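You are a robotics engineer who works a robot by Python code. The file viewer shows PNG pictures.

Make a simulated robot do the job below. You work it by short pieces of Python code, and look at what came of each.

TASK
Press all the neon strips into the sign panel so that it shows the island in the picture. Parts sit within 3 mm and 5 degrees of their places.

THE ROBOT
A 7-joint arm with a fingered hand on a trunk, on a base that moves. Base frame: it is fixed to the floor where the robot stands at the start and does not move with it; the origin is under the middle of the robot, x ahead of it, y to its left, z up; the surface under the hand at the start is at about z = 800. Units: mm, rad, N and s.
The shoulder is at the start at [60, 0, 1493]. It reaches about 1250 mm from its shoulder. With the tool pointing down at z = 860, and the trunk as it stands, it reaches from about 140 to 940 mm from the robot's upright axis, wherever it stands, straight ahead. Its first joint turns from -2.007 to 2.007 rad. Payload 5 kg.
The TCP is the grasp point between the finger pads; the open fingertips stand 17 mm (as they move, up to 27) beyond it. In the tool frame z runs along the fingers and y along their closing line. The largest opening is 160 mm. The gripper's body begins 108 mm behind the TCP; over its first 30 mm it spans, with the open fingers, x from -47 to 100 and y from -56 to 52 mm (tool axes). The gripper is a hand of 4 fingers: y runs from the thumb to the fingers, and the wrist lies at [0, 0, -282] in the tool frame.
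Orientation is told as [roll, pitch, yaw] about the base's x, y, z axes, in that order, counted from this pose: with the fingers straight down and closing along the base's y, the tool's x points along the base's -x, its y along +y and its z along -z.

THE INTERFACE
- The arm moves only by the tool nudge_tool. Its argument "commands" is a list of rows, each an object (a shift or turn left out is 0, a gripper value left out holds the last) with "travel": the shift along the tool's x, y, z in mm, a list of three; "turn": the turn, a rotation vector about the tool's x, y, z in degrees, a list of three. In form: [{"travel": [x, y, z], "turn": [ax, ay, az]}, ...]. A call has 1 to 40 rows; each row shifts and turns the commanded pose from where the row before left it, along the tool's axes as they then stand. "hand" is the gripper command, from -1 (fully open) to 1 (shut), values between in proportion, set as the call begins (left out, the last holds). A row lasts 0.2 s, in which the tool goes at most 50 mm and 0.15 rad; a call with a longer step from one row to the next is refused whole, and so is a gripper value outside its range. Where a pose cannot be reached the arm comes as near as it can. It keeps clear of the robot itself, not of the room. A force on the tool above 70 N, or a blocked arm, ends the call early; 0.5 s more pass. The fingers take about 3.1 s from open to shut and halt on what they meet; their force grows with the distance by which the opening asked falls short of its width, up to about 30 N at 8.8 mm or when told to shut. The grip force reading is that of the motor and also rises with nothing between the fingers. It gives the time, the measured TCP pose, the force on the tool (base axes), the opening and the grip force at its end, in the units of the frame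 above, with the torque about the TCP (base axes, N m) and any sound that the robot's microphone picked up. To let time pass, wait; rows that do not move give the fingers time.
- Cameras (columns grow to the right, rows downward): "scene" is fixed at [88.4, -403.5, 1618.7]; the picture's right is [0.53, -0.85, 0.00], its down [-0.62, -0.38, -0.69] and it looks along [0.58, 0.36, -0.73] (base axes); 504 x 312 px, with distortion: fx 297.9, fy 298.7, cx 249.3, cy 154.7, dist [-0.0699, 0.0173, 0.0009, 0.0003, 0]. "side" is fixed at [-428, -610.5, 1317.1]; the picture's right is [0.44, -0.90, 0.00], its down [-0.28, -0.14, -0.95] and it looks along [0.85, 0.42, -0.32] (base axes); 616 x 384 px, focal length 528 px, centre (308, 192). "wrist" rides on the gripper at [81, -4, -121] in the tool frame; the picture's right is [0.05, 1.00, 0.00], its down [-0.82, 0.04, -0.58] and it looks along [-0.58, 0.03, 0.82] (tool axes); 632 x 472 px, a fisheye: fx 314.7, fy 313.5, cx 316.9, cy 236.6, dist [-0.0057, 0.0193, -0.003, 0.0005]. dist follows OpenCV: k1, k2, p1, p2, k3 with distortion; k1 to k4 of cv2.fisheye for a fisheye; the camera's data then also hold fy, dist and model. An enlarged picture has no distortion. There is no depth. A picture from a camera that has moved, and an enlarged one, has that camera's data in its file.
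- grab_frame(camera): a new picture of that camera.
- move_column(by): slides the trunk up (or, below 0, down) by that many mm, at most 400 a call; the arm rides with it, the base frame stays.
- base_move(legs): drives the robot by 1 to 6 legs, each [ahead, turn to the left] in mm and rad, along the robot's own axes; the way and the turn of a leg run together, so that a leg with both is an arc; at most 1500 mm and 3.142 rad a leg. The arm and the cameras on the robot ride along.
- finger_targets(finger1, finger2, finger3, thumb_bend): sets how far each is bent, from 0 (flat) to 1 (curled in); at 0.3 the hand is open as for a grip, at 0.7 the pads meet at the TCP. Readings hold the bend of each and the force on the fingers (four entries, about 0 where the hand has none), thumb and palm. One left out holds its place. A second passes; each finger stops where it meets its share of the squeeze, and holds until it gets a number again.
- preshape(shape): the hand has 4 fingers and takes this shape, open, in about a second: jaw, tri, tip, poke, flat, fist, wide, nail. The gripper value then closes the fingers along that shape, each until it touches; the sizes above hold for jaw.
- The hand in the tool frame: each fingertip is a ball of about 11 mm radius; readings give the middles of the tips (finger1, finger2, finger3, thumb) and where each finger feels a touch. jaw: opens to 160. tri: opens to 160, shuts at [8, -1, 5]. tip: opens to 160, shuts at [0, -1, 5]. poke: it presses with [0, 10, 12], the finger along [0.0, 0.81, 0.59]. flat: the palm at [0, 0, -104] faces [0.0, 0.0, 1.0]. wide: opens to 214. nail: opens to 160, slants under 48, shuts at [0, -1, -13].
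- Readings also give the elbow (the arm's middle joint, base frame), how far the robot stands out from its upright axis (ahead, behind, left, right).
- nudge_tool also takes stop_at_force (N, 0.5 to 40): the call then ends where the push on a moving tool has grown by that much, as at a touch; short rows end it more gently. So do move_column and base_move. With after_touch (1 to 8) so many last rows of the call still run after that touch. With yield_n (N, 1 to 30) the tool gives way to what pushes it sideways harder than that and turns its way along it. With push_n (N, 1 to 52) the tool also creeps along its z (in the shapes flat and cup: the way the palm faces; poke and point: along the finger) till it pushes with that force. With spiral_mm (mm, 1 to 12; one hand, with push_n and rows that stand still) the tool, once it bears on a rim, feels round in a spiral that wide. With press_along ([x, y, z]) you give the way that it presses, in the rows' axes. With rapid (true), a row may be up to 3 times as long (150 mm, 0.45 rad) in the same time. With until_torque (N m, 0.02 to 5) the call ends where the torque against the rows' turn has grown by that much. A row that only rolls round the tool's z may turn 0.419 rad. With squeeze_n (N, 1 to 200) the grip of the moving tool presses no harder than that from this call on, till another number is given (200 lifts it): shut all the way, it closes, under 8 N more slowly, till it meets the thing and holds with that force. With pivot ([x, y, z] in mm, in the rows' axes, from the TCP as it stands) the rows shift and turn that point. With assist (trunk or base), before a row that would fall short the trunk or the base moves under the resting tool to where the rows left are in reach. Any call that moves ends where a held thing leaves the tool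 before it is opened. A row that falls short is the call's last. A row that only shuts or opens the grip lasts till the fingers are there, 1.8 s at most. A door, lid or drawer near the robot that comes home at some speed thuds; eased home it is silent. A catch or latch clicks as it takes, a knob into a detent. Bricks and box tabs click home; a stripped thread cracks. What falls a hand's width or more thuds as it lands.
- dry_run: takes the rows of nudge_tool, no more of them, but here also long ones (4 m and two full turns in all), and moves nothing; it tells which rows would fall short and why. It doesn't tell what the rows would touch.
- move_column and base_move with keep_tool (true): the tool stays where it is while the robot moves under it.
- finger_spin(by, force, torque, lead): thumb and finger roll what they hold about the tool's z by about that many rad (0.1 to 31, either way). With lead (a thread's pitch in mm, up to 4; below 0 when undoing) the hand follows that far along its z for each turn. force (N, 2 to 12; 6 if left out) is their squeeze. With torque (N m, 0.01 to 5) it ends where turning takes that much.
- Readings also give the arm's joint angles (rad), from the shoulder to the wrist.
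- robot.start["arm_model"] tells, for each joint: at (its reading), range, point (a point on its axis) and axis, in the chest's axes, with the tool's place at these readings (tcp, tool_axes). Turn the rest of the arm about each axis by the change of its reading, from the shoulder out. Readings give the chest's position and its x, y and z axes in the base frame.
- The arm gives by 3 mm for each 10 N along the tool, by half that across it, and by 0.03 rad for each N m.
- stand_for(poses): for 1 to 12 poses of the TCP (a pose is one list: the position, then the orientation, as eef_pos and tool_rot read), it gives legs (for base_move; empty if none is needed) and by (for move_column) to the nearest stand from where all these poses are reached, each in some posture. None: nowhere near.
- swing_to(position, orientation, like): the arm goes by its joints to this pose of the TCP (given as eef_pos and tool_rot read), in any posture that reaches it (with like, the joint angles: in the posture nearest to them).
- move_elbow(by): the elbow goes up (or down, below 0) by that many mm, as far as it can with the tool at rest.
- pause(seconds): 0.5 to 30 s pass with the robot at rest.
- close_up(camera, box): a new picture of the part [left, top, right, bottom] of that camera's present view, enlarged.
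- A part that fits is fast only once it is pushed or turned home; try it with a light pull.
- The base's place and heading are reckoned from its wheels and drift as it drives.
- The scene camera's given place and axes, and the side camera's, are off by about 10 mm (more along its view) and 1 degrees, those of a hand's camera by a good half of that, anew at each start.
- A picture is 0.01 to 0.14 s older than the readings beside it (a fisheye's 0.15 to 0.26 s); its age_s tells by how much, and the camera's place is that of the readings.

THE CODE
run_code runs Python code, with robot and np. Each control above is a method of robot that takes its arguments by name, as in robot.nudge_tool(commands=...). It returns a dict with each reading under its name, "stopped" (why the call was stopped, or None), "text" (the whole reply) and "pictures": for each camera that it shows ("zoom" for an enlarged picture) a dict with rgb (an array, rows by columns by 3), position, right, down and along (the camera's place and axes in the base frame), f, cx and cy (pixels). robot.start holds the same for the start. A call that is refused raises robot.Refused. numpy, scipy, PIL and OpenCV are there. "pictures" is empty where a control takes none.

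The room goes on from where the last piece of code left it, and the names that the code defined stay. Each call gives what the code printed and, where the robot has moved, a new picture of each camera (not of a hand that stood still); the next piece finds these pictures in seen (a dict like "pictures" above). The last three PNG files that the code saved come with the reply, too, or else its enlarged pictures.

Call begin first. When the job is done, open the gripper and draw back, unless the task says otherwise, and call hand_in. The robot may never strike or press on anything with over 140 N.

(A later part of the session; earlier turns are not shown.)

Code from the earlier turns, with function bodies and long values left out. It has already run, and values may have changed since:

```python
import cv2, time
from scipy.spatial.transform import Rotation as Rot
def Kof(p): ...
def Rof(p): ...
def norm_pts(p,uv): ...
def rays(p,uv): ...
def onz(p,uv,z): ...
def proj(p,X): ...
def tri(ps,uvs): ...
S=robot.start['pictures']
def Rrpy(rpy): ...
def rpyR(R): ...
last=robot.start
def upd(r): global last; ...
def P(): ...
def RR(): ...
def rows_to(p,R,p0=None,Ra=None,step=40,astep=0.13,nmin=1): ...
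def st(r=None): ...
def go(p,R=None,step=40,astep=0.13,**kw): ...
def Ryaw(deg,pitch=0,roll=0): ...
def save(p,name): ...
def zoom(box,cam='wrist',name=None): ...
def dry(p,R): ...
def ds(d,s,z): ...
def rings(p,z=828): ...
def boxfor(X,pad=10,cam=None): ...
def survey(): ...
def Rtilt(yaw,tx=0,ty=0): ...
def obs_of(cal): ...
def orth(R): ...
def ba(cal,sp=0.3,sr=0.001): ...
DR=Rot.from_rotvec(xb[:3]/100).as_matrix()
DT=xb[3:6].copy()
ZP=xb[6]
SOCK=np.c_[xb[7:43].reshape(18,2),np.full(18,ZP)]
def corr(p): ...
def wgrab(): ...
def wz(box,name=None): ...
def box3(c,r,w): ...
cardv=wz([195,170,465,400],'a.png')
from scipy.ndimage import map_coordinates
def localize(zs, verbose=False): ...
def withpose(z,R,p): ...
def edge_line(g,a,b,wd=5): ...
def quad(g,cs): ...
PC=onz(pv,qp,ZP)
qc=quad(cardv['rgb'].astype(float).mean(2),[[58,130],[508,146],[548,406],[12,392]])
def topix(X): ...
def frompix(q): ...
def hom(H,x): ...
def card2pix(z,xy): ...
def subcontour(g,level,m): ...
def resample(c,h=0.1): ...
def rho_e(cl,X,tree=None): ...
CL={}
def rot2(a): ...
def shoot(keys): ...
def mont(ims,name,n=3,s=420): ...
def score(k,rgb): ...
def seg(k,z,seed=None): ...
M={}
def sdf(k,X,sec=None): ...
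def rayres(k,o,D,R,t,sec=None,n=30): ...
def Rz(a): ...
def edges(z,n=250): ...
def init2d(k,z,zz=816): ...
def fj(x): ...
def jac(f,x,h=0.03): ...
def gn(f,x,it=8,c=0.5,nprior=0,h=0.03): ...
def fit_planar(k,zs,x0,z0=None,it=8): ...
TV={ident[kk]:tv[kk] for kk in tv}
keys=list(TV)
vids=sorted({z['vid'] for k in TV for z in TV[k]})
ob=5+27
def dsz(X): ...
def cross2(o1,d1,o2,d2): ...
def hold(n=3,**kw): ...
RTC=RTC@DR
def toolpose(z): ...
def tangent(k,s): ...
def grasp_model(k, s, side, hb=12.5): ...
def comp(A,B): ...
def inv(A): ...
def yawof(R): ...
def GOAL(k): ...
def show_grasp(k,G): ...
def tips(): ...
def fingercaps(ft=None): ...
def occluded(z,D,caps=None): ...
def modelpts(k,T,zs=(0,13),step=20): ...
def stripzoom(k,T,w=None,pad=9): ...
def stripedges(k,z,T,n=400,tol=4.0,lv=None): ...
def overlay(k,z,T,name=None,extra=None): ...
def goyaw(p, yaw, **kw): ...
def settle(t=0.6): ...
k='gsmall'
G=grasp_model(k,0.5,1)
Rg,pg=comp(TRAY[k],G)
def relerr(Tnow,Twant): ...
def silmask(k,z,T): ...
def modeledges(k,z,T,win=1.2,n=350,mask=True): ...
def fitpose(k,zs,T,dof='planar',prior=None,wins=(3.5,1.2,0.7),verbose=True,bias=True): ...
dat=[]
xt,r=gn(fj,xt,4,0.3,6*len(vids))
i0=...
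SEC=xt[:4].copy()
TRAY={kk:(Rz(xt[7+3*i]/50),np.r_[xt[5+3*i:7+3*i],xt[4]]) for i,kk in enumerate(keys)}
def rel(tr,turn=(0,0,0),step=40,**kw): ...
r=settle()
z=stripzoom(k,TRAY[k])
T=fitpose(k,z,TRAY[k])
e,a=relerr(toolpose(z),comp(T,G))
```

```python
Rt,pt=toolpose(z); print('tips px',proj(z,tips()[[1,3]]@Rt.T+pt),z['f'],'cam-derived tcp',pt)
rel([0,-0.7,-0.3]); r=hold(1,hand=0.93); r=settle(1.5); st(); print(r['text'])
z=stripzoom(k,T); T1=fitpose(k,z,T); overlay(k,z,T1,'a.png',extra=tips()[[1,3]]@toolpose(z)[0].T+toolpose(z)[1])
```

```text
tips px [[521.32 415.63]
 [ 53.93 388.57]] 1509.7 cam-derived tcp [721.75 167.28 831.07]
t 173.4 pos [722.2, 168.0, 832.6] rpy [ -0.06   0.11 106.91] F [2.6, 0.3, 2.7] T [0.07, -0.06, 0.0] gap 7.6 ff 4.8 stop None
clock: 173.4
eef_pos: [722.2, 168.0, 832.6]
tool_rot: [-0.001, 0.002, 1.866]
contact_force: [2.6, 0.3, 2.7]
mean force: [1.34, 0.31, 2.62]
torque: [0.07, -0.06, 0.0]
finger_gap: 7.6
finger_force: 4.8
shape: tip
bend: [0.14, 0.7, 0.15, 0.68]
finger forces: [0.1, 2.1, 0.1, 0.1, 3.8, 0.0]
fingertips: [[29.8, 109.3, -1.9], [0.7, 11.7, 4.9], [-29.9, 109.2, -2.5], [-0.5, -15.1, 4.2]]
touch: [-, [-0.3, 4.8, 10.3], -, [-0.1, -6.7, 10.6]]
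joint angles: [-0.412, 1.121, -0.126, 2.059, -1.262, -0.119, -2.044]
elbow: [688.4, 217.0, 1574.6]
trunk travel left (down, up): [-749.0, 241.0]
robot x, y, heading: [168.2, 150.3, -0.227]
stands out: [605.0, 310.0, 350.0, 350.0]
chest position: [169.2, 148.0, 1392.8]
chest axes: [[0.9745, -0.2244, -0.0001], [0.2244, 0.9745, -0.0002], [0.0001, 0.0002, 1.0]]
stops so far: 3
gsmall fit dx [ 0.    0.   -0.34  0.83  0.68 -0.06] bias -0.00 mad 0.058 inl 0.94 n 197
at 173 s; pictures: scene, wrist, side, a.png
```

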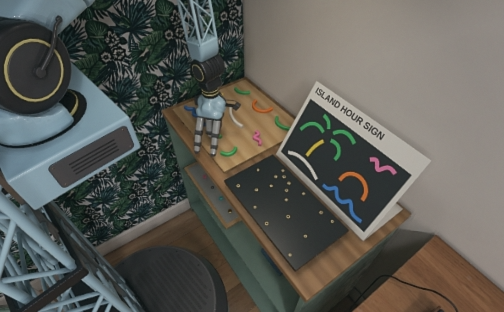

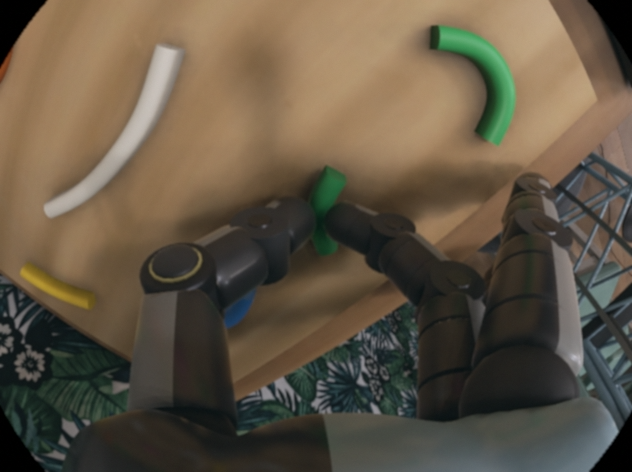

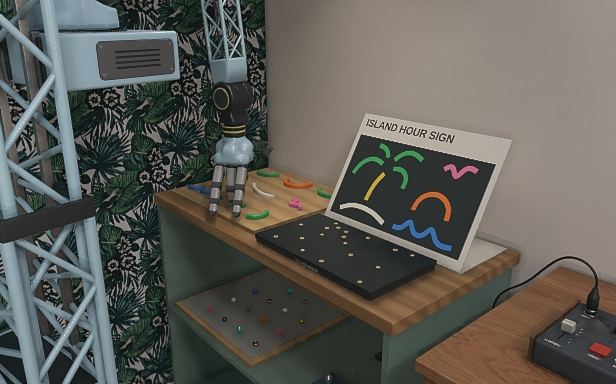

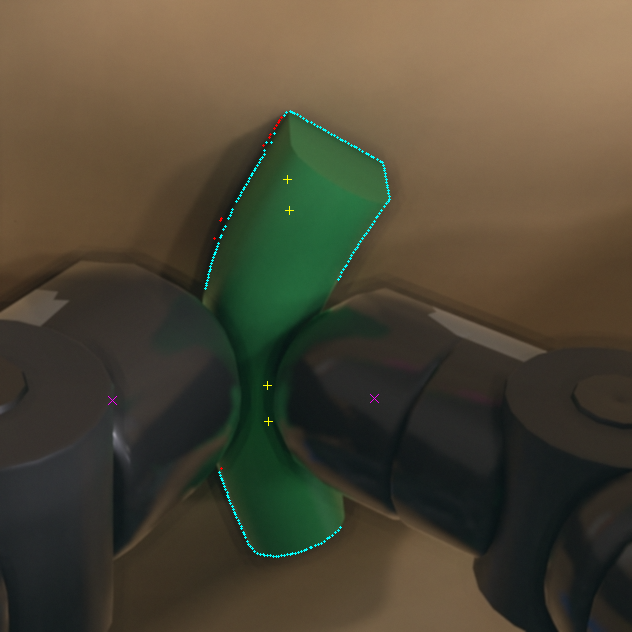

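```python
r=hold(1,hand=0.70); r=settle(1.0); st(); print(r['fingertips'],r.get('touch'),r['finger forces'],r['mean force'])
for i in range(7):
    r=rel([0,0,1.0]); r=settle(0.5); print(r['eef_pos'],r['mean force'],r['fingertips'][1],r['fingertips'][3],r.get('touch'),r['finger forces'],toolpose(wgrab())[1])
    if r['mean force'][2]>5: break
zoom([195,170,265,230],'side','a.png')
```

```text
t 176.1 pos [721.9, 166.7, 831.0] rpy [  0.     0.11 106.91] F [0.0, 0.0, 0.5] T [0.03, -0.04, -0.02] gap 24.7 ff 0.0 stop None
[[30.7, 121.9, -11.2], [-0.5, 21.8, 5.8], [-30.2, 122.0, -13.0], [-0.4, -24.9, 3.6]] None [0.0, 0.1, 0.0, 0.0, 0.0, 0.0] [0.14, -0.04, 0.03]
[722.0, 166.7, 830.9] [-0.07, -0.32, 3.08] [-0.5, 21.8, 5.8] [-0.4, -24.9, 3.6] [None, [0.2, 21.0, 19.1], None, [0.1, -28.0, 18.8]] [0.1, 1.8, 0.0, 0.0, 1.3, 0.0] [722.76 169.19 831.22]
[722.4, 167.9, 829.5] [0.62, 0.1, 4.96] [-0.2, 22.2, 6.7] [-0.2, -24.2, 4.5] [None, [1.2, 20.6, 19.1], None, [0.5, -27.2, 18.7]] [0.0, 1.3, 0.0, 0.0, 3.4, 0.0] [724.76 168.43 830.87]
[722.3, 167.9, 829.3] [-0.55, -0.42, 5.77] [-0.2, 22.2, 6.7] [-0.2, -24.2, 4.5] [None, [0.2, 19.9, 18.8], None, [0.1, -26.6, 19.0]] [0.1, 0.8, 0.0, 0.1, 4.6, 0.0] [724.65 168.51 830.64]
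at 179 s; pictures: scene, wrist, side, a.png
```

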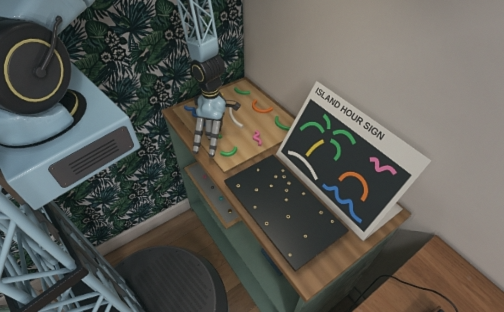

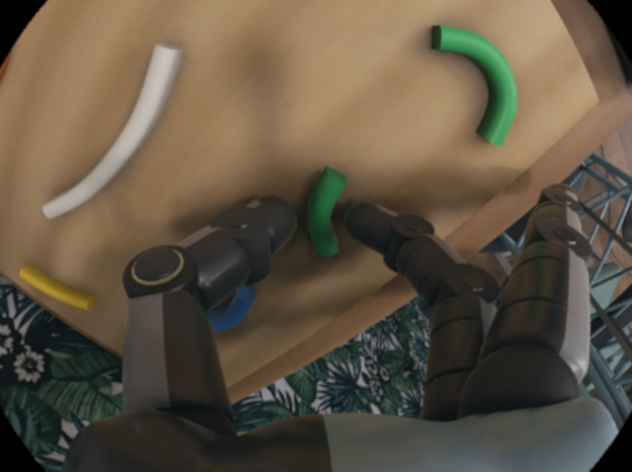

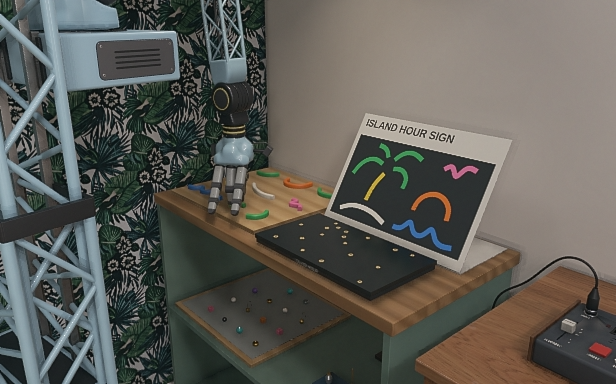

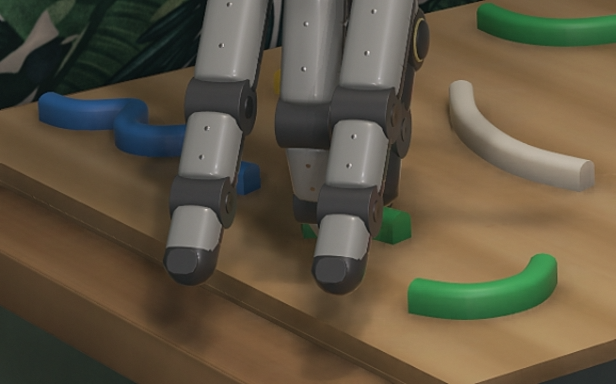

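```python
def fs(r=None):
    r=r or last; print('pos',r['eef_pos'],'F',r.get('mean force',r['contact_force']),'T',r['torque'],'gap',r['finger_gap'],'ff',r['finger_force'],r['finger forces'],'bend',r['bend'],'touch',r.get('touch'))
rel([0,0,-2.0]); settle(0.5); fs()
r=hold(1,hand=0.93); settle(1.0); fs(); settle(2.0); fs()
r=hold(1,hand=1.0,squeeze_n=15); settle(1.5); fs(); print(last['fingertips'])
z=stripzoom(k,T); T1=fitpose(k,z,T); overlay(k,z,T1,'a.png'); H0=comp(inv(toolpose(z)),T1); print(H0[1])
```

```text
pos [722.6, 168.1, 829.3] F [-0.43, -0.88, 3.33] T [0.03, -0.09, -0.01] gap 25.0 ff 0.1 [0.0, 0.0, 0.0, 0.1, 3.4, 0.0] bend [0.03, 0.64, 0.03, 0.64] touch [None, None, None, [-1.2, -27.9, 18.6]]
pos [722.3, 168.3, 832.2] F [0.75, 0.55, 5.79] T [-0.01, -0.02, 0.03] gap 7.8 ff 4.7 [0.0, 3.7, 0.1, 0.0, 3.5, 0.0] bend [0.11, 0.71, 0.16, 0.68] touch [None, [0.5, 3.4, 10.1], None, [1.2, -6.3, 8.4]]
pos [722.2, 168.3, 832.3] F [0.59, 0.57, 5.76] T [0.02, -0.03, -0.01] gap 7.8 ff 5.0 [0.0, 3.8, 0.0, 0.1, 3.5, 0.0] bend [0.17, 0.71, 0.16, 0.68] touch [None, [0.3, 3.2, 8.8], None, [0.1, -5.5, 8.6]]
pos [722.2, 168.3, 832.2] F [0.73, 0.78, 5.59] T [0.02, -0.01, 0.01] gap 7.8 ff 5.2 [0.1, 3.7, 0.0, 0.0, 3.5, 0.0] bend [0.12, 0.71, 0.12, 0.68] touch [None, [-0.2, 2.9, 9.2], None, [1.0, -5.7, 9.4]]
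[[30.4, 113.0, -6.6], [-0.4, 8.8, 3.2], [-30.4, 113.7, -5.4], [0.6, -13.8, 2.5]]
gsmall fit dx [ 0.    0.   -0.41  1.46 -0.28 -0.04] bias -0.01 mad 0.056 inl 0.92 n 191
[-0.02  1.48 21.86]
at 187 s; pictures: scene, wrist, side, a.png
```

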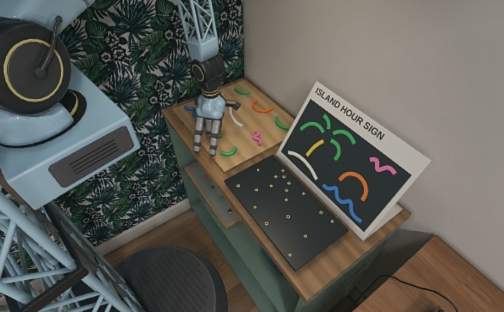

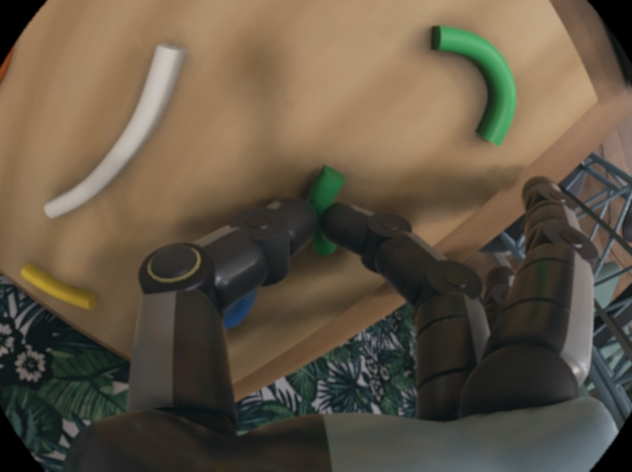

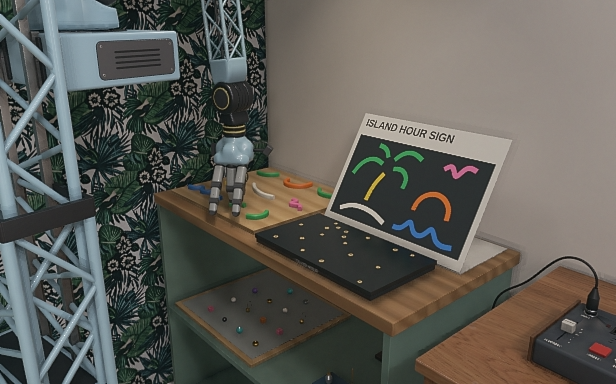

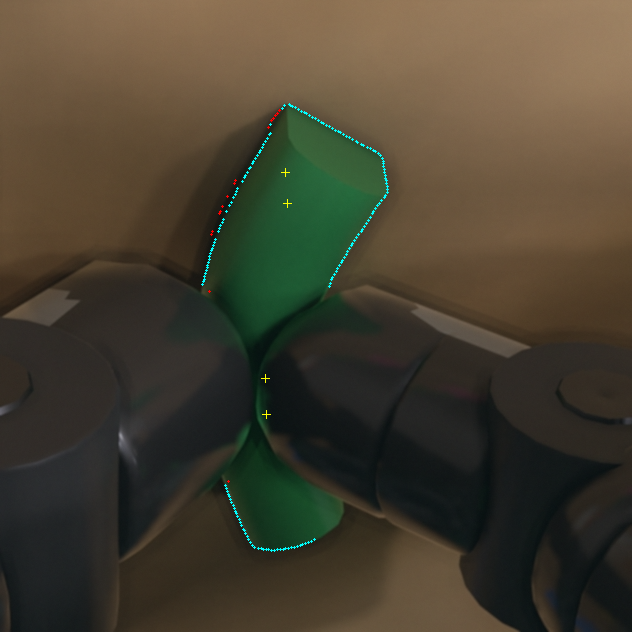

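```python
r=hold(1,hand=0.68); settle(0.6); rel([0,0,-50],step=15)
r=upd(robot.preshape(shape='nail'))
for h in (0.6,0.72,0.8,0.86,0.93,1.0):
    hold(1,hand=h,squeeze_n=10); r=settle(2.0); print(h,r['bend'],r['fingertips'],r['finger_gap'],r['finger_force'])
    if h==0.86: wz([230,170,410,310],'a.png')
hold(1,hand=0.72); settle(1.5)
z=stripzoom(k,T); T1=fitpose(k,z,T)
```

```text
0.6 [0.01, 0.67, 0.02, 0.52] [[30.1, 124.3, -13.8], [-0.7, 25.5, -11.8], [-29.5, 123.2, -12.7], [0.3, -29.2, -13.2]] 32.4 0.0
0.72 [0.02, 0.7, 0.01, 0.55] [[29.9, 123.5, -14.1], [0.3, 22.4, -11.9], [-30.1, 125.1, -14.4], [-0.6, -24.4, -13.9]] 22.9 0.1
0.8 [0.04, 0.71, 0.03, 0.57] [[29.7, 120.6, -10.3], [0.5, 17.7, -11.9], [-29.7, 122.5, -12.0], [0.6, -20.9, -13.6]] 16.0 0.1
0.86 [0.01, 0.72, 0.02, 0.58] [[29.8, 125.2, -15.4], [0.4, 15.7, -12.4], [-30.5, 122.7, -12.4], [-0.4, -17.6, -14.3]] 11.1 0.0
0.93 [0.01, 0.73, 0.02, 0.6] [[30.1, 124.5, -14.7], [-0.4, 13.8, -10.6], [-30.4, 123.4, -15.7], [-0.2, -15.4, -13.8]] 5.6 0.0
1.0 [0.27, 0.76, 0.27, 0.85] [[29.9, 94.0, 5.3], [0.1, 7.1, -12.1], [-29.9, 95.0, 5.1], [-0.3, -11.1, -13.9]] 0.0 10.5
gsmall fit dx [-0.   -0.    0.02  1.56 -0.77 -0.4 ] bias 0.05 mad 0.061 inl 0.99 n 350
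at 215 s; pictures: scene, wrist, side, a.png
```

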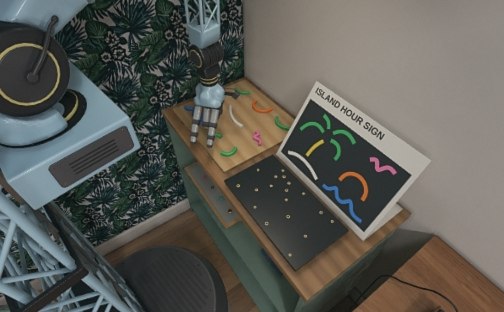

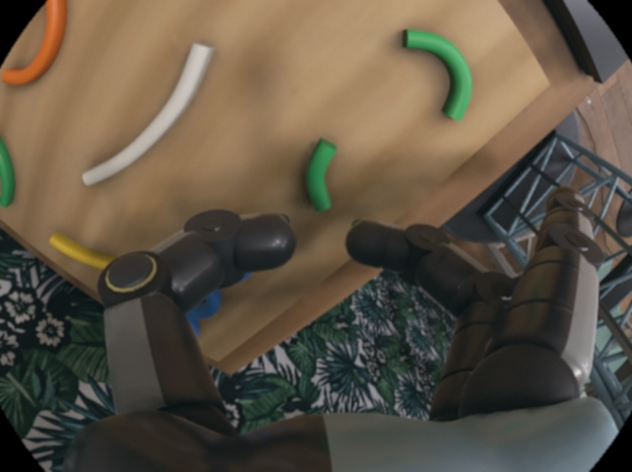

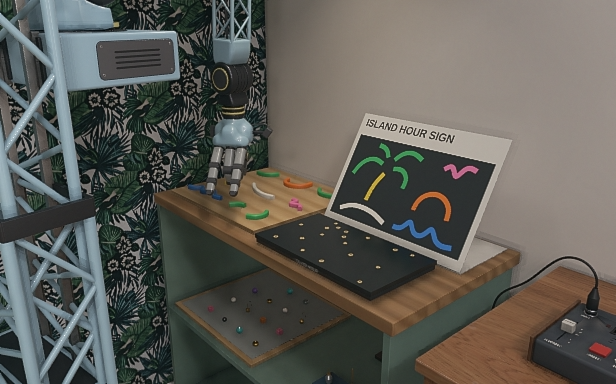

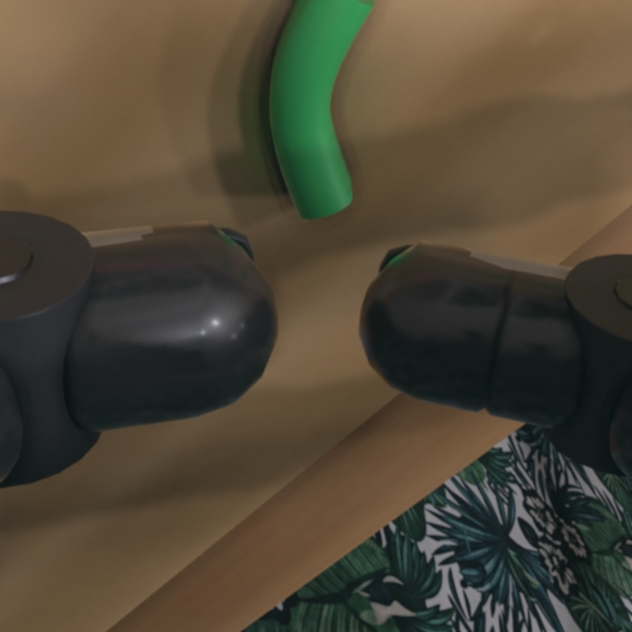

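```python
def fingercaps(ft=None):
    ft=tips() if ft is None else ft; caps=[]
    nail=last['shape']=='nail'
    for i in range(4):
        sg=-1 if i==3 else 1; r0=15 if i==3 else 13.3
        if nail and i in (1,3):
            caps.append((ft[i],ft[i]+[0,sg*34,-10],r0)); caps.append((ft[i]+[0,-sg*4,9],ft[i]+[0,sg*10,9],6.5)); caps.append((ft[i]+[0,sg*34,-10],ft[i]+[0,sg*58,-35],17))
        else:
            caps.append((ft[i],ft[i]+[0,sg*24,-26],r0)); caps.append((ft[i]+[0,sg*24,-26],ft[i]+[0,sg*42,-50],16))
    return caps
def grasp_model(k,s,side,ht=2.0,yc=-1.3):
    c,t=tangent(k,s); y=side*np.r_[-t[1],t[0],0]; zt=np.array([0,0,-1.]); x=np.cross(y,zt); R=np.c_[x,y,zt]
    return R,np.r_[c,ht]-R@np.array([0,yc,0.0])
G=grasp_model(k,0.5,1)
def look(k,T0,**kw):
    global z
    z=stripzoom(k,T0); T=fitpose(k,z,T0,**kw); return T
T=look(k,TRAY[k]); e,a=relerr(toolpose(z),comp(T,G)); print(e,a)
rel([e[0],e[1],e[2]-18],a,step=15); settle()
T=look(k,TRAY[k]); e,a=relerr(toolpose(z),comp(T,G)); print(e,a)
rel([e[0],e[1],e[2]-7],a,step=6); settle()
T=look(k,TRAY[k]); e,a=relerr(toolpose(z),comp(T,G)); print(e,a)
rel([e[0],e[1],0],a); r=rel([0,0,14],step=1.0,stop_at_force=2.5); settle(); fs(); print(last['fingertips'])
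T=look(k,TRAY[k]); e,a=relerr(toolpose(z),comp(T,G)); print(e,a); overlay(k,z,T,'a.png'); zoom([195,170,265,230],'side','b.png')
```

```text
gsmall fit dx [-0.   -0.    0.08 -0.27 -0.35 -0.29] bias 0.07 mad 0.060 inl 1.00 n 350
[-0.15 -1.26 67.87] [ 0.08 -0.16  0.13]
gsmall fit dx [ 0.    0.   -0.07  0.04  0.66 -0.23] bias 0.03 mad 0.081 inl 0.94 n 332
[ 0.45  0.55 17.45] [0.02 0.01 0.25]
gsmall fit dx [ 0.   -0.   -0.11  0.83  0.38  0.34] bias 0.06 mad 0.073 inl 0.85 n 343
[-1.3   0.22  8.52] [-0.06 -0.1  -0.18]
STOP stopped in row 11: the force on the tool changed by as much as was asked; the commanded pose now lies on the row's line, as far along as the tool got
pos [722.7, 168.1, 810.0] F [-0.18, -0.02, 0.49] T [-0.02, -0.02, 0.02] gap 21.9 ff 0.1 [0.0, 0.2, 0.0, 0.1, 0.5, 0.1] bend [0.01, 0.7, 0.02, 0.55] touch [None, None, None, [0.0, -24.3, -2.6]]
[[29.7, 125.6, -15.1], [0.4, 20.5, -12.0], [-30.0, 124.3, -15.5], [-0.1, -24.5, -13.2]]
gsmall fit dx [ 0.   -0.    0.02 -0.67  0.95  0.39] bias 0.04 mad 0.078 inl 0.84 n 339
[ 0.74 -0.06 -1.13] [ 0.09 -0.04 -0.31]
at 222 s; pictures: scene, wrist, side, a.png, b.png
```

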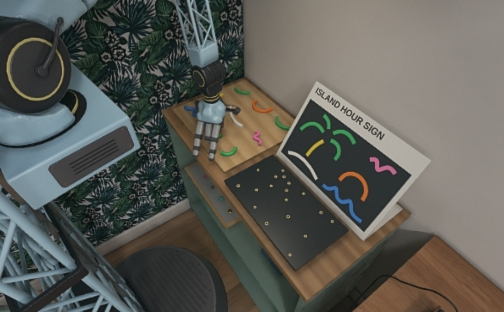

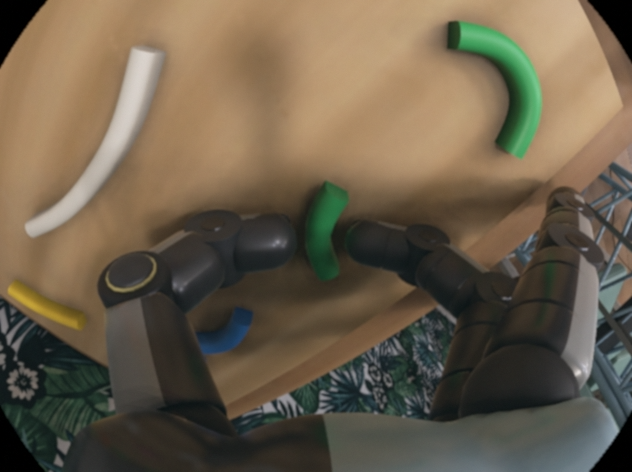

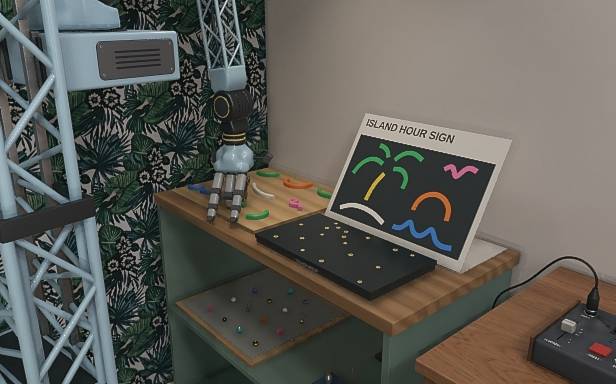

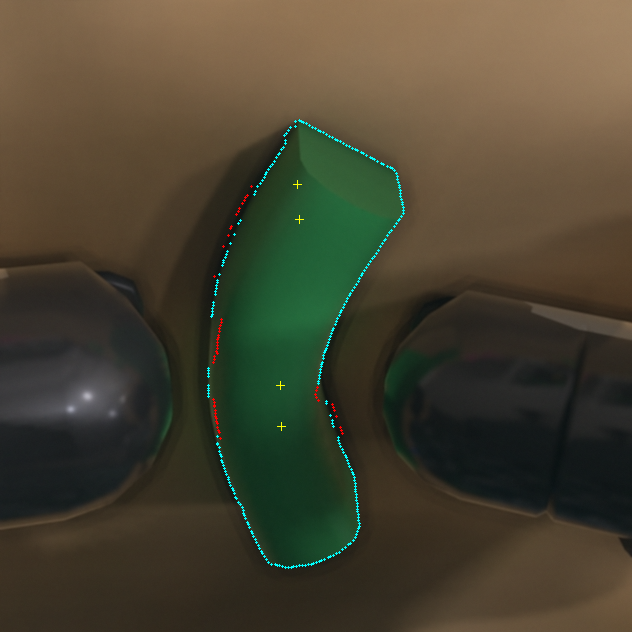

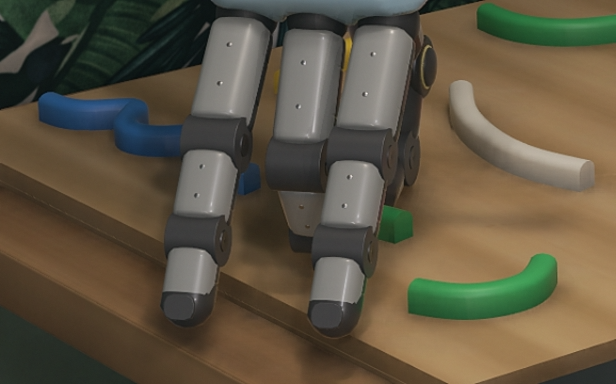

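```python
dz=3.0
DT=DT+(RTC@DR.T).T@np.array([0,0,-dz]); PTC=np.array([81.2,-3.8,-121.3])+(RTC@DR.T)@DT; ZP+=dz; SOCK[:,2]=ZP
for kk in M: M[kk]['c'][2]=ZP; TRAY[kk][1][2]+=dz
r=hold(8,hand=1.0,squeeze_n=6,push_n=3); settle(1.0); fs(); print(last['fingertips'])
T=look(k,TRAY[k]); overlay(k,z,T,'a.png'); H0=comp(inv(toolpose(z)),T); print(H0[1]); zoom([195,170,265,230],'side','b.png')
```

```text
pos [721.5, 168.1, 810.3] F [-1.83, 0.42, 5.12] T [-0.26, 0.53, -0.14] gap 7.1 ff 6.1 [4.9, 3.4, 1.2, 0.2, 4.8, 0.1] bend [0.09, 0.74, 0.26, 0.58] touch [[32.7, 111.9, 1.0], [-0.6, 3.8, -10.6], [-30.0, 94.9, 13.4], [0.5, -7.9, -11.1]]
[[29.6, 114.8, -6.1], [-0.2, 11.3, -12.2], [-29.5, 96.0, 3.0], [-0.4, -17.7, -14.5]]
gsmall fit dx [ 0.    0.    0.11 -1.25 -0.    0.79] bias 0.08 mad 0.060 inl 0.95 n 195
[ 0.59  0.86 -2.04]
at 226 s; pictures: scene, wrist, side, a.png, b.png
```

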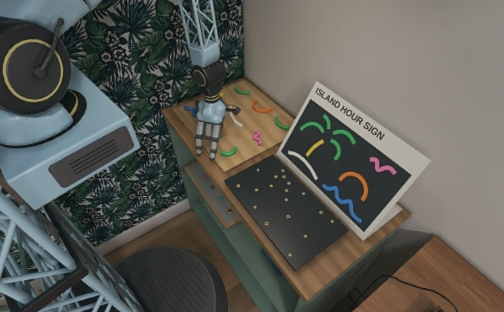

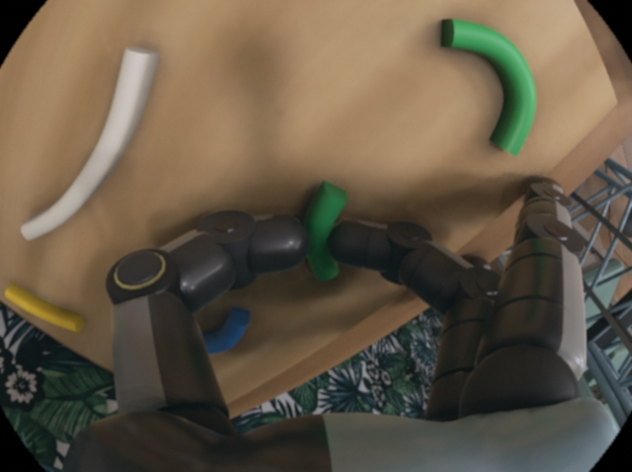

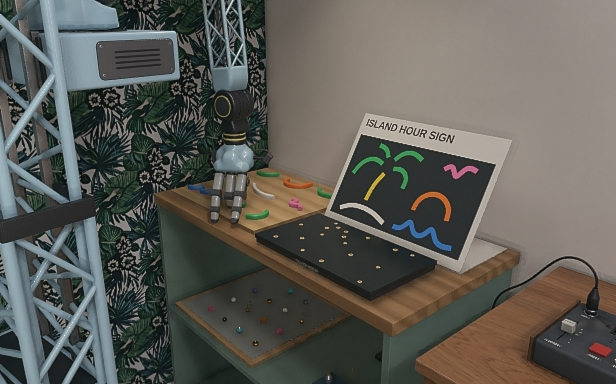

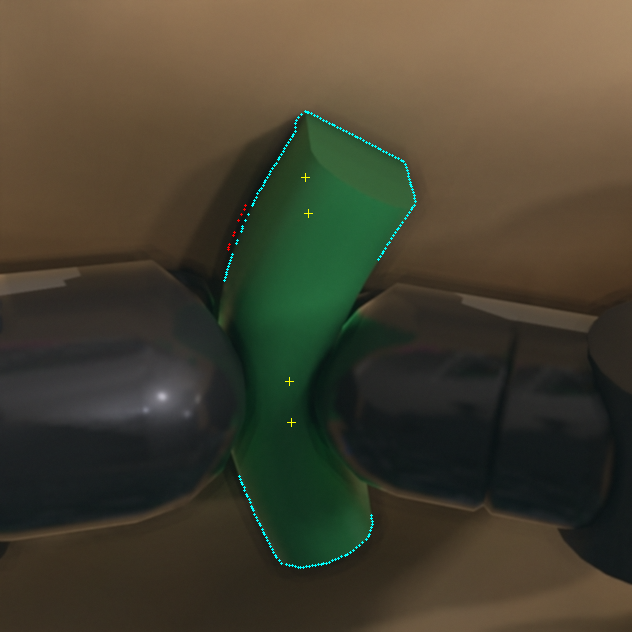

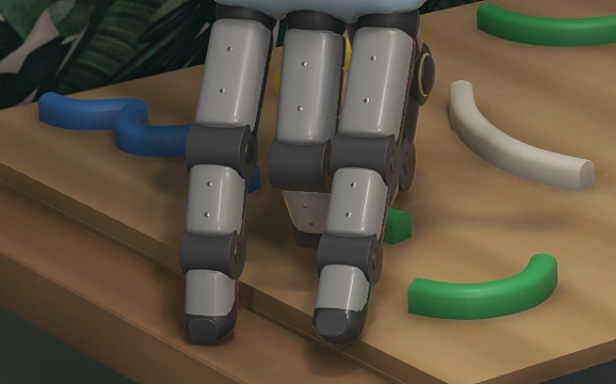

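```python
r=upd(robot.finger_targets(finger1=0.0,finger3=0.0)); fs(); settle(1.5); fs(); print(last['fingertips'],last['shape'])
```

```text
pos [722.0, 167.5, 810.2] F [-0.84, 0.56, 2.4] T [-0.02, -0.03, 0.03] gap 127.4 ff 4.6 [0.1, 5.5, 0.0, 0.0, 4.0, 0.0] bend [0.04, 0.74, 0.16, 0.58] touch [None, [0.2, 5.4, -9.5], None, [1.3, -7.9, -10.9]]
pos [722.2, 167.5, 810.2] F [-1.67, 0.33, 1.15] T [0.01, 0.05, 0.01] gap 126.3 ff 5.0 [0.0, 5.8, 0.0, 0.0, 3.8, 0.0] bend [0.05, 0.74, 0.15, 0.58] touch [None, [-0.2, 4.9, -7.9], None, [0.9, -7.6, -11.5]]
[[29.2, 119.8, -11.2], [0.0, 12.8, -12.5], [-30.2, 109.5, -3.9], [-0.4, -17.7, -14.5]] fingers
at 228 s; pictures: scene, wrist, side
```

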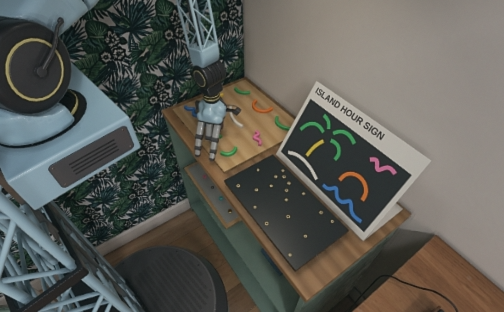

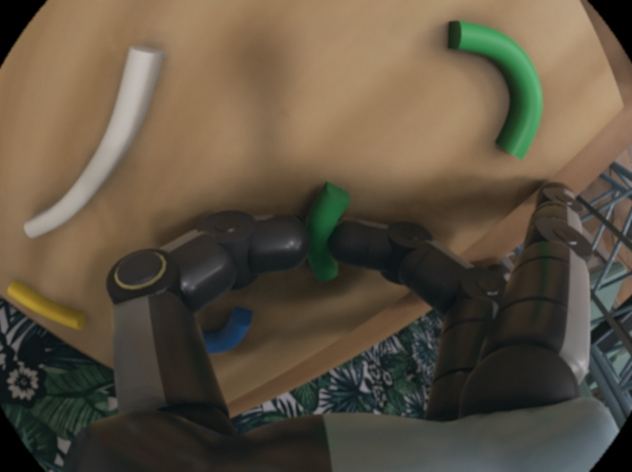

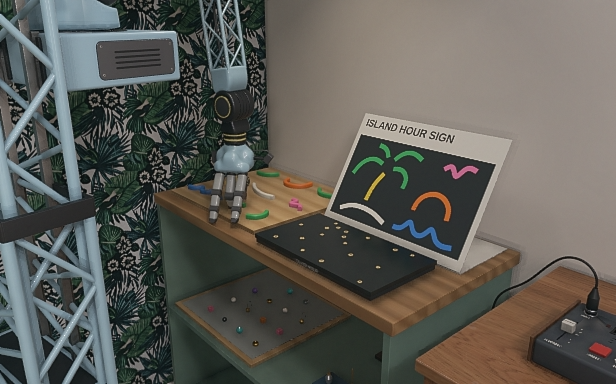

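```python
for i in range(2):
    r=upd(robot.finger_targets(finger1=0.0,finger3=0.0)); settle(1.0); fs()
print(last['fingertips'])
NAILMODE=True
_fc=fingercaps
def fingercaps(ft=None):
    ft=tips() if ft is None else ft; caps=[]
    for i in range(4):
        sg=-1 if i==3 else 1; r0=15 if i==3 else 13.3
        if NAILMODE and i in (1,3):
            caps.append((ft[i],ft[i]+[0,sg*34,-10],r0)); caps.append((ft[i]+[0,-sg*4,9],ft[i]+[0,sg*10,9],6.5)); caps.append((ft[i]+[0,sg*34,-10],ft[i]+[0,sg*58,-35],17))
        else:
            caps.append((ft[i],ft[i]+[0,sg*24,-26],r0)); caps.append((ft[i]+[0,sg*24,-26],ft[i]+[0,sg*42,-50],16))
    return caps
T=look(k,TRAY[k]); H0=comp(inv(toolpose(z)),T); print(H0[1])
for i in range(3):
    rel([0,0,-2],step=2); settle(0.5); fs()
w=wgrab(); T=look(k,comp(toolpose(w),H0),dof='full'); H1=comp(inv(toolpose(z)),T); print(H1[1],np.degrees(Rot.from_matrix(H1[0]@H0[0].T).as_rotvec()))
overlay(k,z,T,'a.png'); zoom([195,170,265,230],'side','b.png')
```

```text
pos [722.2, 167.5, 810.2] F [-1.35, 0.75, 1.12] T [0.01, -0.03, -0.01] gap 125.0 ff 5.7 [0.3, 5.2, 0.0, 0.0, 3.9, 0.1] bend [0.05, 0.74, 0.07, 0.58] touch [None, [-0.4, 5.1, -9.4], None, [1.6, -8.2, -10.5]]
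pos [722.2, 167.5, 810.2] F [-1.42, 0.46, 1.24] T [0.0, 0.0, -0.01] gap 125.0 ff 5.0 [0.4, 5.3, 0.0, 0.0, 4.0, 0.0] bend [0.05, 0.74, 0.05, 0.58] touch [None, [0.1, 5.1, -9.5], None, [1.7, -8.2, -10.3]]
[[29.9, 119.6, -10.5], [0.0, 12.8, -12.5], [-29.9, 120.3, -10.5], [-0.4, -17.7, -14.5]]
gsmall fit dx [ 0.    0.   -1.58 -0.76  0.99  0.69] bias 0.06 mad 0.065 inl 0.96 n 200
[ 0.29  1.49 -1.9 ]
pos [723.1, 169.1, 812.1] F [-0.26, 0.04, -0.82] T [-0.01, 0.02, -0.02] gap 125.1 ff 3.6 [0.1, 4.4, 0.1, 0.1, 3.7, 0.1] bend [0.05, 0.74, 0.05, 0.58] touch [None, [0.2, 4.1, -8.5], None, [0.8, -8.0, -9.7]]
pos [722.9, 167.7, 815.2] F [-0.36, 0.03, -0.5] T [0.0, 0.01, 0.0] gap 125.1 ff 4.3 [0.0, 4.4, 0.0, 0.1, 3.7, 0.1] bend [0.05, 0.74, 0.05, 0.58] touch [None, [0.7, 3.8, -9.3], None, [-0.1, -7.6, -9.4]]
pos [723.8, 169.6, 815.7] F [0.25, 0.11, -0.21] T [0.02, 0.04, 0.01] gap 125.2 ff 3.7 [0.0, 4.3, 0.1, 0.0, 3.8, 0.0] bend [0.05, 0.74, 0.05, 0.58] touch [None, [0.0, 4.4, -9.1], None, [1.3, -7.8, -10.7]]
gsmall fit dx [ 0.67  0.44 -0.07  0.11 -0.17  0.08] bias 0.04 mad 0.037 inl 0.97 n 201
[ 0.48  1.43 -1.97] [-0.23 -0.76  0.07]
at 235 s; pictures: scene, wrist, side, a.png, b.png
```

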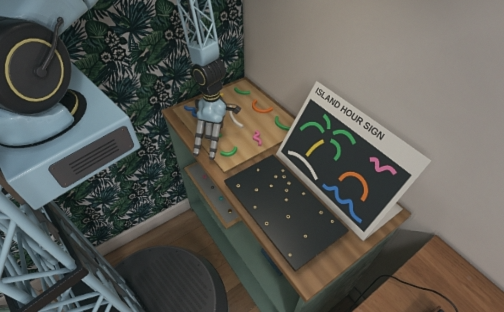

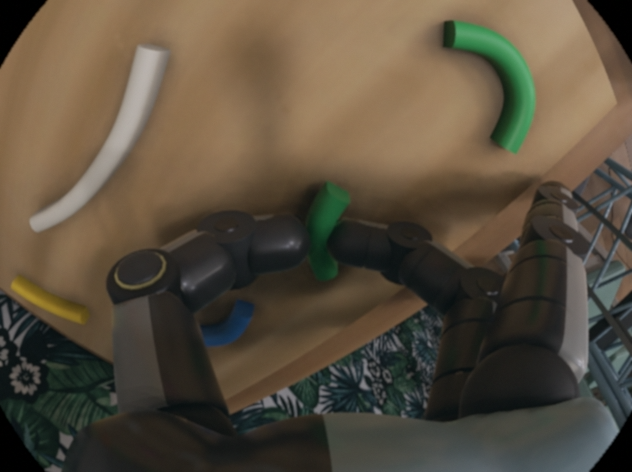

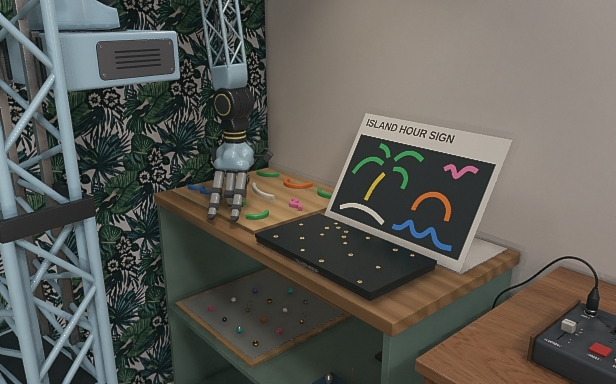

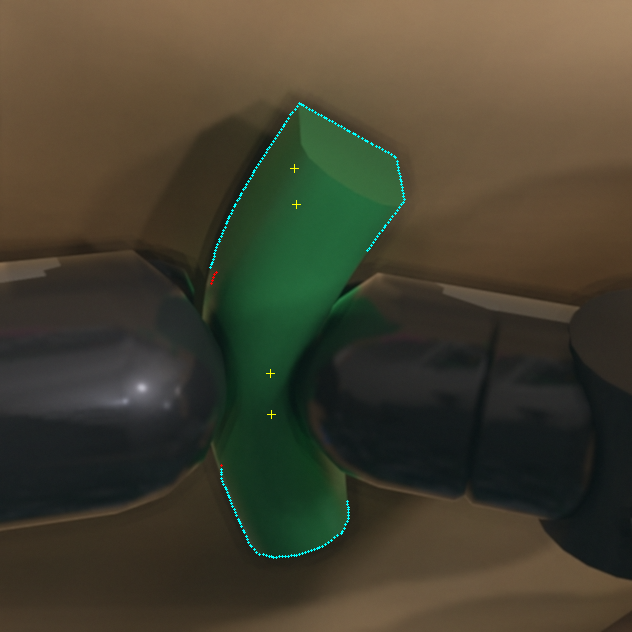

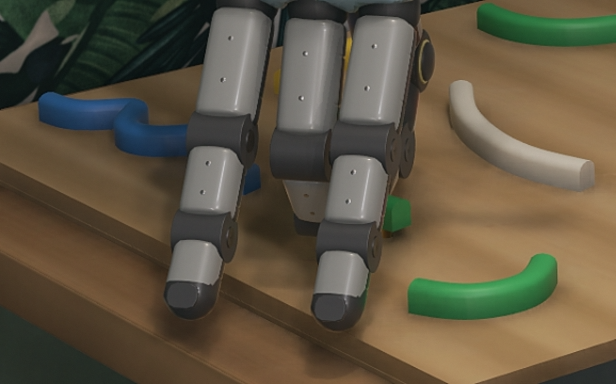

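```python
rel([0,0,-10],step=3); rel([0,0,-40],step=8); settle(); fs()
def inhand(k,H,**kw):
    w=wgrab(); T=look(k,comp(toolpose(w),H),dof='full',**kw); H1=comp(inv(toolpose(z)),T)
    print('in hand',H1[1],'change',np.degrees(Rot.from_matrix(H1[0]@H[0].T).as_rotvec()),'tilt',np.degrees(H1[0][:2,2])); return H1
H1=inhand(k,H1)
zt=wz(box3(TRAY[k][1],30,wgrab())); o=zt['rgb'].copy()
for q in proj(zt,np.c_[M[k]['pins'],[0,0]]@TRAY[k][0].T+TRAY[k][1]): cv2.drawMarker(o,(int(q[0]),int(q[1])),(255,255,0),cv2.MARKER_CROSS,8)
save(o,'a.png')
go(P()+[0,0,30],step=10); go(P(),Ryaw(36),astep=0.08); settle(); fs()
uv=proj(S['side'],P())[0]; zs_=zoom([uv[0]-30,uv[1]-19,uv[0]+30,uv[1]+19],'side','b.png')
```

```text
pos [722.2, 168.4, 865.7] F [0.02, -0.37, -0.23] T [0.0, 0.0, -0.03] gap 125.1 ff 4.2 [0.1, 3.9, 0.0, 0.0, 3.7, 0.0] bend [0.05, 0.74, 0.05, 0.58] touch [None, [0.0, 4.1, -10.3], None, [1.0, -7.2, -9.6]]
gsmall fit dx [-0.29 -0.52 -0.24  0.04 -0.12  0.  ] bias 0.01 mad 0.025 inl 0.98 n 201
in hand [ 0.6   1.43 -1.98] change [0.42 0.42 0.24] tilt [-0.13  0.42]
pos [722.8, 168.2, 894.1] F [-0.04, -0.18, -0.47] T [-0.03, -0.02, 0.02] gap 125.1 ff 4.1 [0.0, 3.9, 0.0, 0.1, 3.7, 0.1] bend [0.05, 0.74, 0.05, 0.58] touch [None, [-0.3, 4.5, -8.9], None, [1.5, -8.1, -10.3]]
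at 243 s; pictures: scene, wrist, side, a.png, b.png
```

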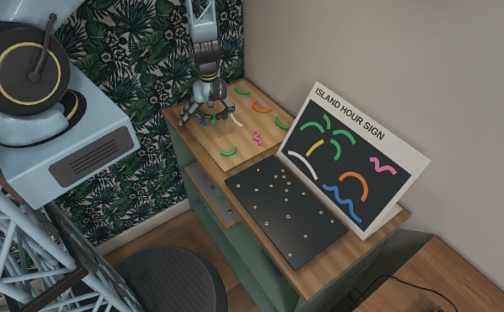

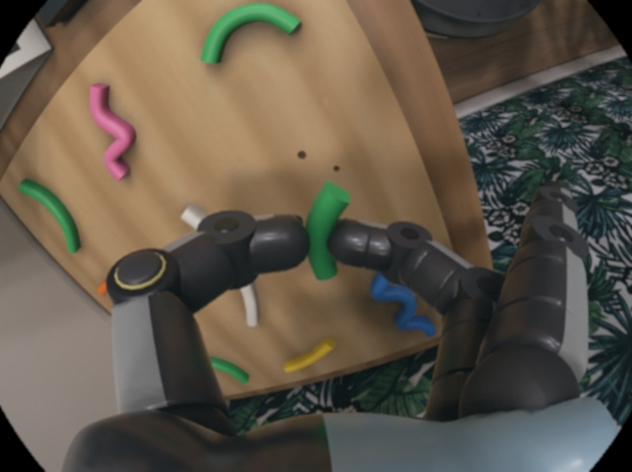

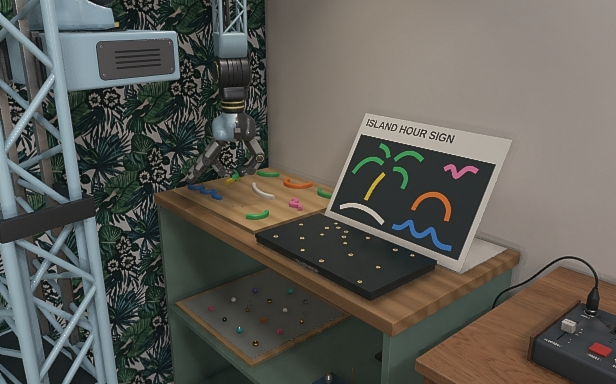

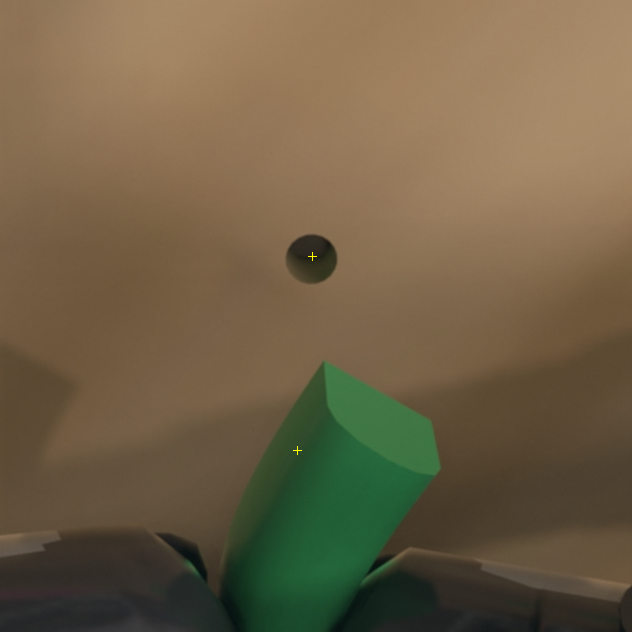

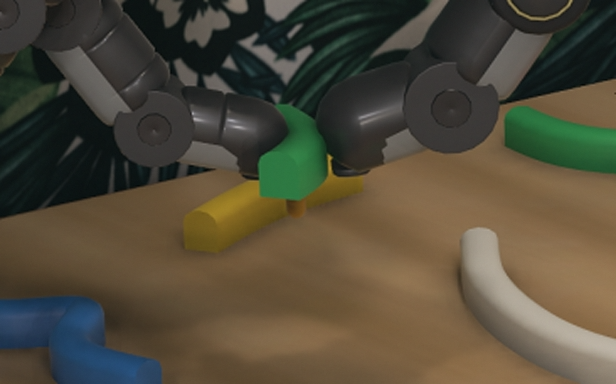

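```python
Rp,pp=comp(GOAL(k),inv(H1)); print(dsz(pp),yawof(Rp))
go(ds(600,300,910),Rp,step=25); go(ds(620,139,900),Rp,step=25); settle(); fs()
w=wgrab(); H1=inhand(k,H1)
# card plane from the rectangle's homography in the earlier picture
cardv=dict(cardv); cardv['position']=cardv['position']+[0,0,3]
obj=np.array([[0,0,0],[368.4,0,0],[368.4,205,0],[0,205,0]],np.float32)
ok,rv,tv_=cv2.solvePnP(obj,norm_pts(cardv,qc)[:,:2].astype(np.float32),np.eye(3),None)
Xc=(obj@Rot.from_rotvec(rv.ravel()).as_matrix().T+tv_.ravel())@Rof(cardv).T
for sc in (1.0,1.05,1.1,1.15): print(sc,dsz(cardv['position']+Xc*sc).ravel(),proj(w,cardv['position']+Xc*sc).ravel())
save(w,'a.png')
```

```text
[[691.2  140.65 823.21]] 37.57521586212657
pos [626.3, -119.1, 899.5] F [0.13, -0.07, -0.29] T [-0.03, -0.03, -0.02] gap 125.1 ff 4.3 [0.0, 3.9, 0.0, 0.1, 3.7, 0.1] bend [0.05, 0.74, 0.05, 0.58] touch [None, [-0.1, 3.7, -9.7], None, [0.8, -7.3, -10.2]]
gsmall fit dx [-0.54 -0.68 -0.48  0.07 -0.26  0.15] bias -0.00 mad 0.026 inl 0.98 n 200
in hand [ 0.7   1.18 -2.12] change [ 0.84 -0.21  0.48] tilt [0.07 1.26]
1.0 [ 733.32 -154.14  853.87  730.1   214.24  853.24  833.49  215.45 1030.25  836.71 -152.94 1030.89] [ -11.5   -64.31  241.69  309.34  107.01  508.93 -279.57  107.05]
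1.05 [ 745.92 -162.61  831.62  742.55  224.19  830.96  851.11  225.46 1016.82  854.48 -161.34 1017.49] [  -1.26  -55.32  240.85  301.84  109.89  493.95 -258.5   106.41]
1.1 [ 758.53 -171.08  809.38  754.99  234.15  808.68  868.72  235.47 1003.39  872.26 -169.75 1004.09] [   7.46  -47.67  240.18  295.57  112.52  481.03 -240.36  106.02]
1.15 [ 771.13 -179.54  787.13  767.44  244.1   786.4   886.33  245.49  989.96  890.03 -178.16  990.69] [  14.95  -41.08  239.62  290.26  114.92  469.79 -224.58  105.81]
at 247 s; pictures: scene, wrist, side, a.png
```

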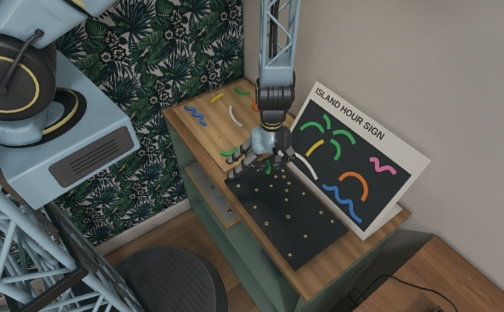

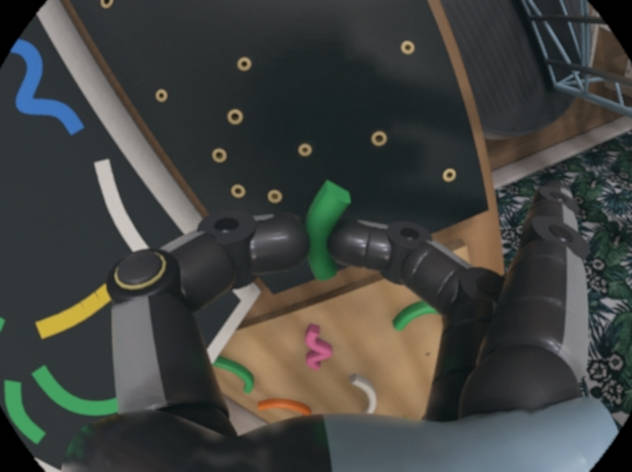

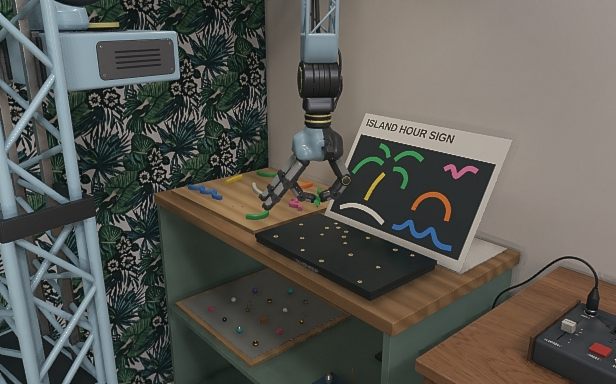

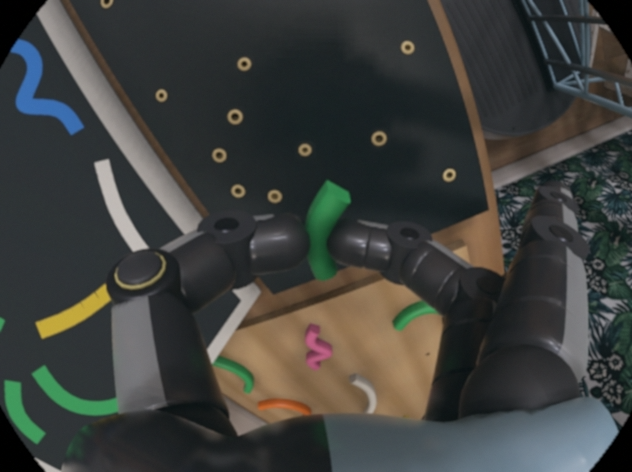

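```python
Xb=np.c_[CL['blue'][:1],[0]]; 
def cardpt(xy,sc):
    u=np.array([(xy-PC[0,:2])@(PC[1,:2]-PC[0,:2])/368.4**2,(xy-PC[0,:2])@(PC[3,:2]-PC[0,:2])/205**2])
    return cardv['position']+sc*(Xc[0]+u[0]*(Xc[1]-Xc[0])+u[1]*(Xc[3]-Xc[0]))
for sc in (1.04,1.06,1.08,1.1): print(sc,proj(w,cardpt(CL['blue'][0],sc)),proj(w,cardpt(CL['white'][-1],sc)),proj(w,cardpt(CL['yellow'][-1],sc)))
Rt,pt=toolpose(w)
for nm,uv,xx in (('thumb dist',(228,224),13),('thumb big',(140,269),17),('fing dist',(408,233),11),('fing mid',(483,282),12),('spare dist',(565,235),41)):
    d=rays(w,uv)[0]@Rt; o=PTC; print(nm,o+d*(xx-o[0])/d[0])
wz([20,90,140,210],'a.png')
```

```text
1.04 [[ 73.81 131.41]] [[ 97.75 161.27]] [[ 34.71 334.79]]
1.06 [[ 77.26 131.71]] [[100.69 160.93]] [[ 38.47 330.42]]
1.08 [[ 80.45 132.  ]] [[103.41 160.61]] [[ 41.98 326.38]]
1.1 [[ 83.41 132.26]] [[105.93 160.33]] [[ 45.27 322.62]]
thumb dist [ 13.   -39.23 -21.93]
thumb big [ 17.   -62.24 -57.65]
fing dist [ 11.    36.86 -19.78]
fing mid [ 12.    59.42 -52.01]
spare dist [ 41.    77.48 -61.67]
at 247 s; pictures: a.png
```

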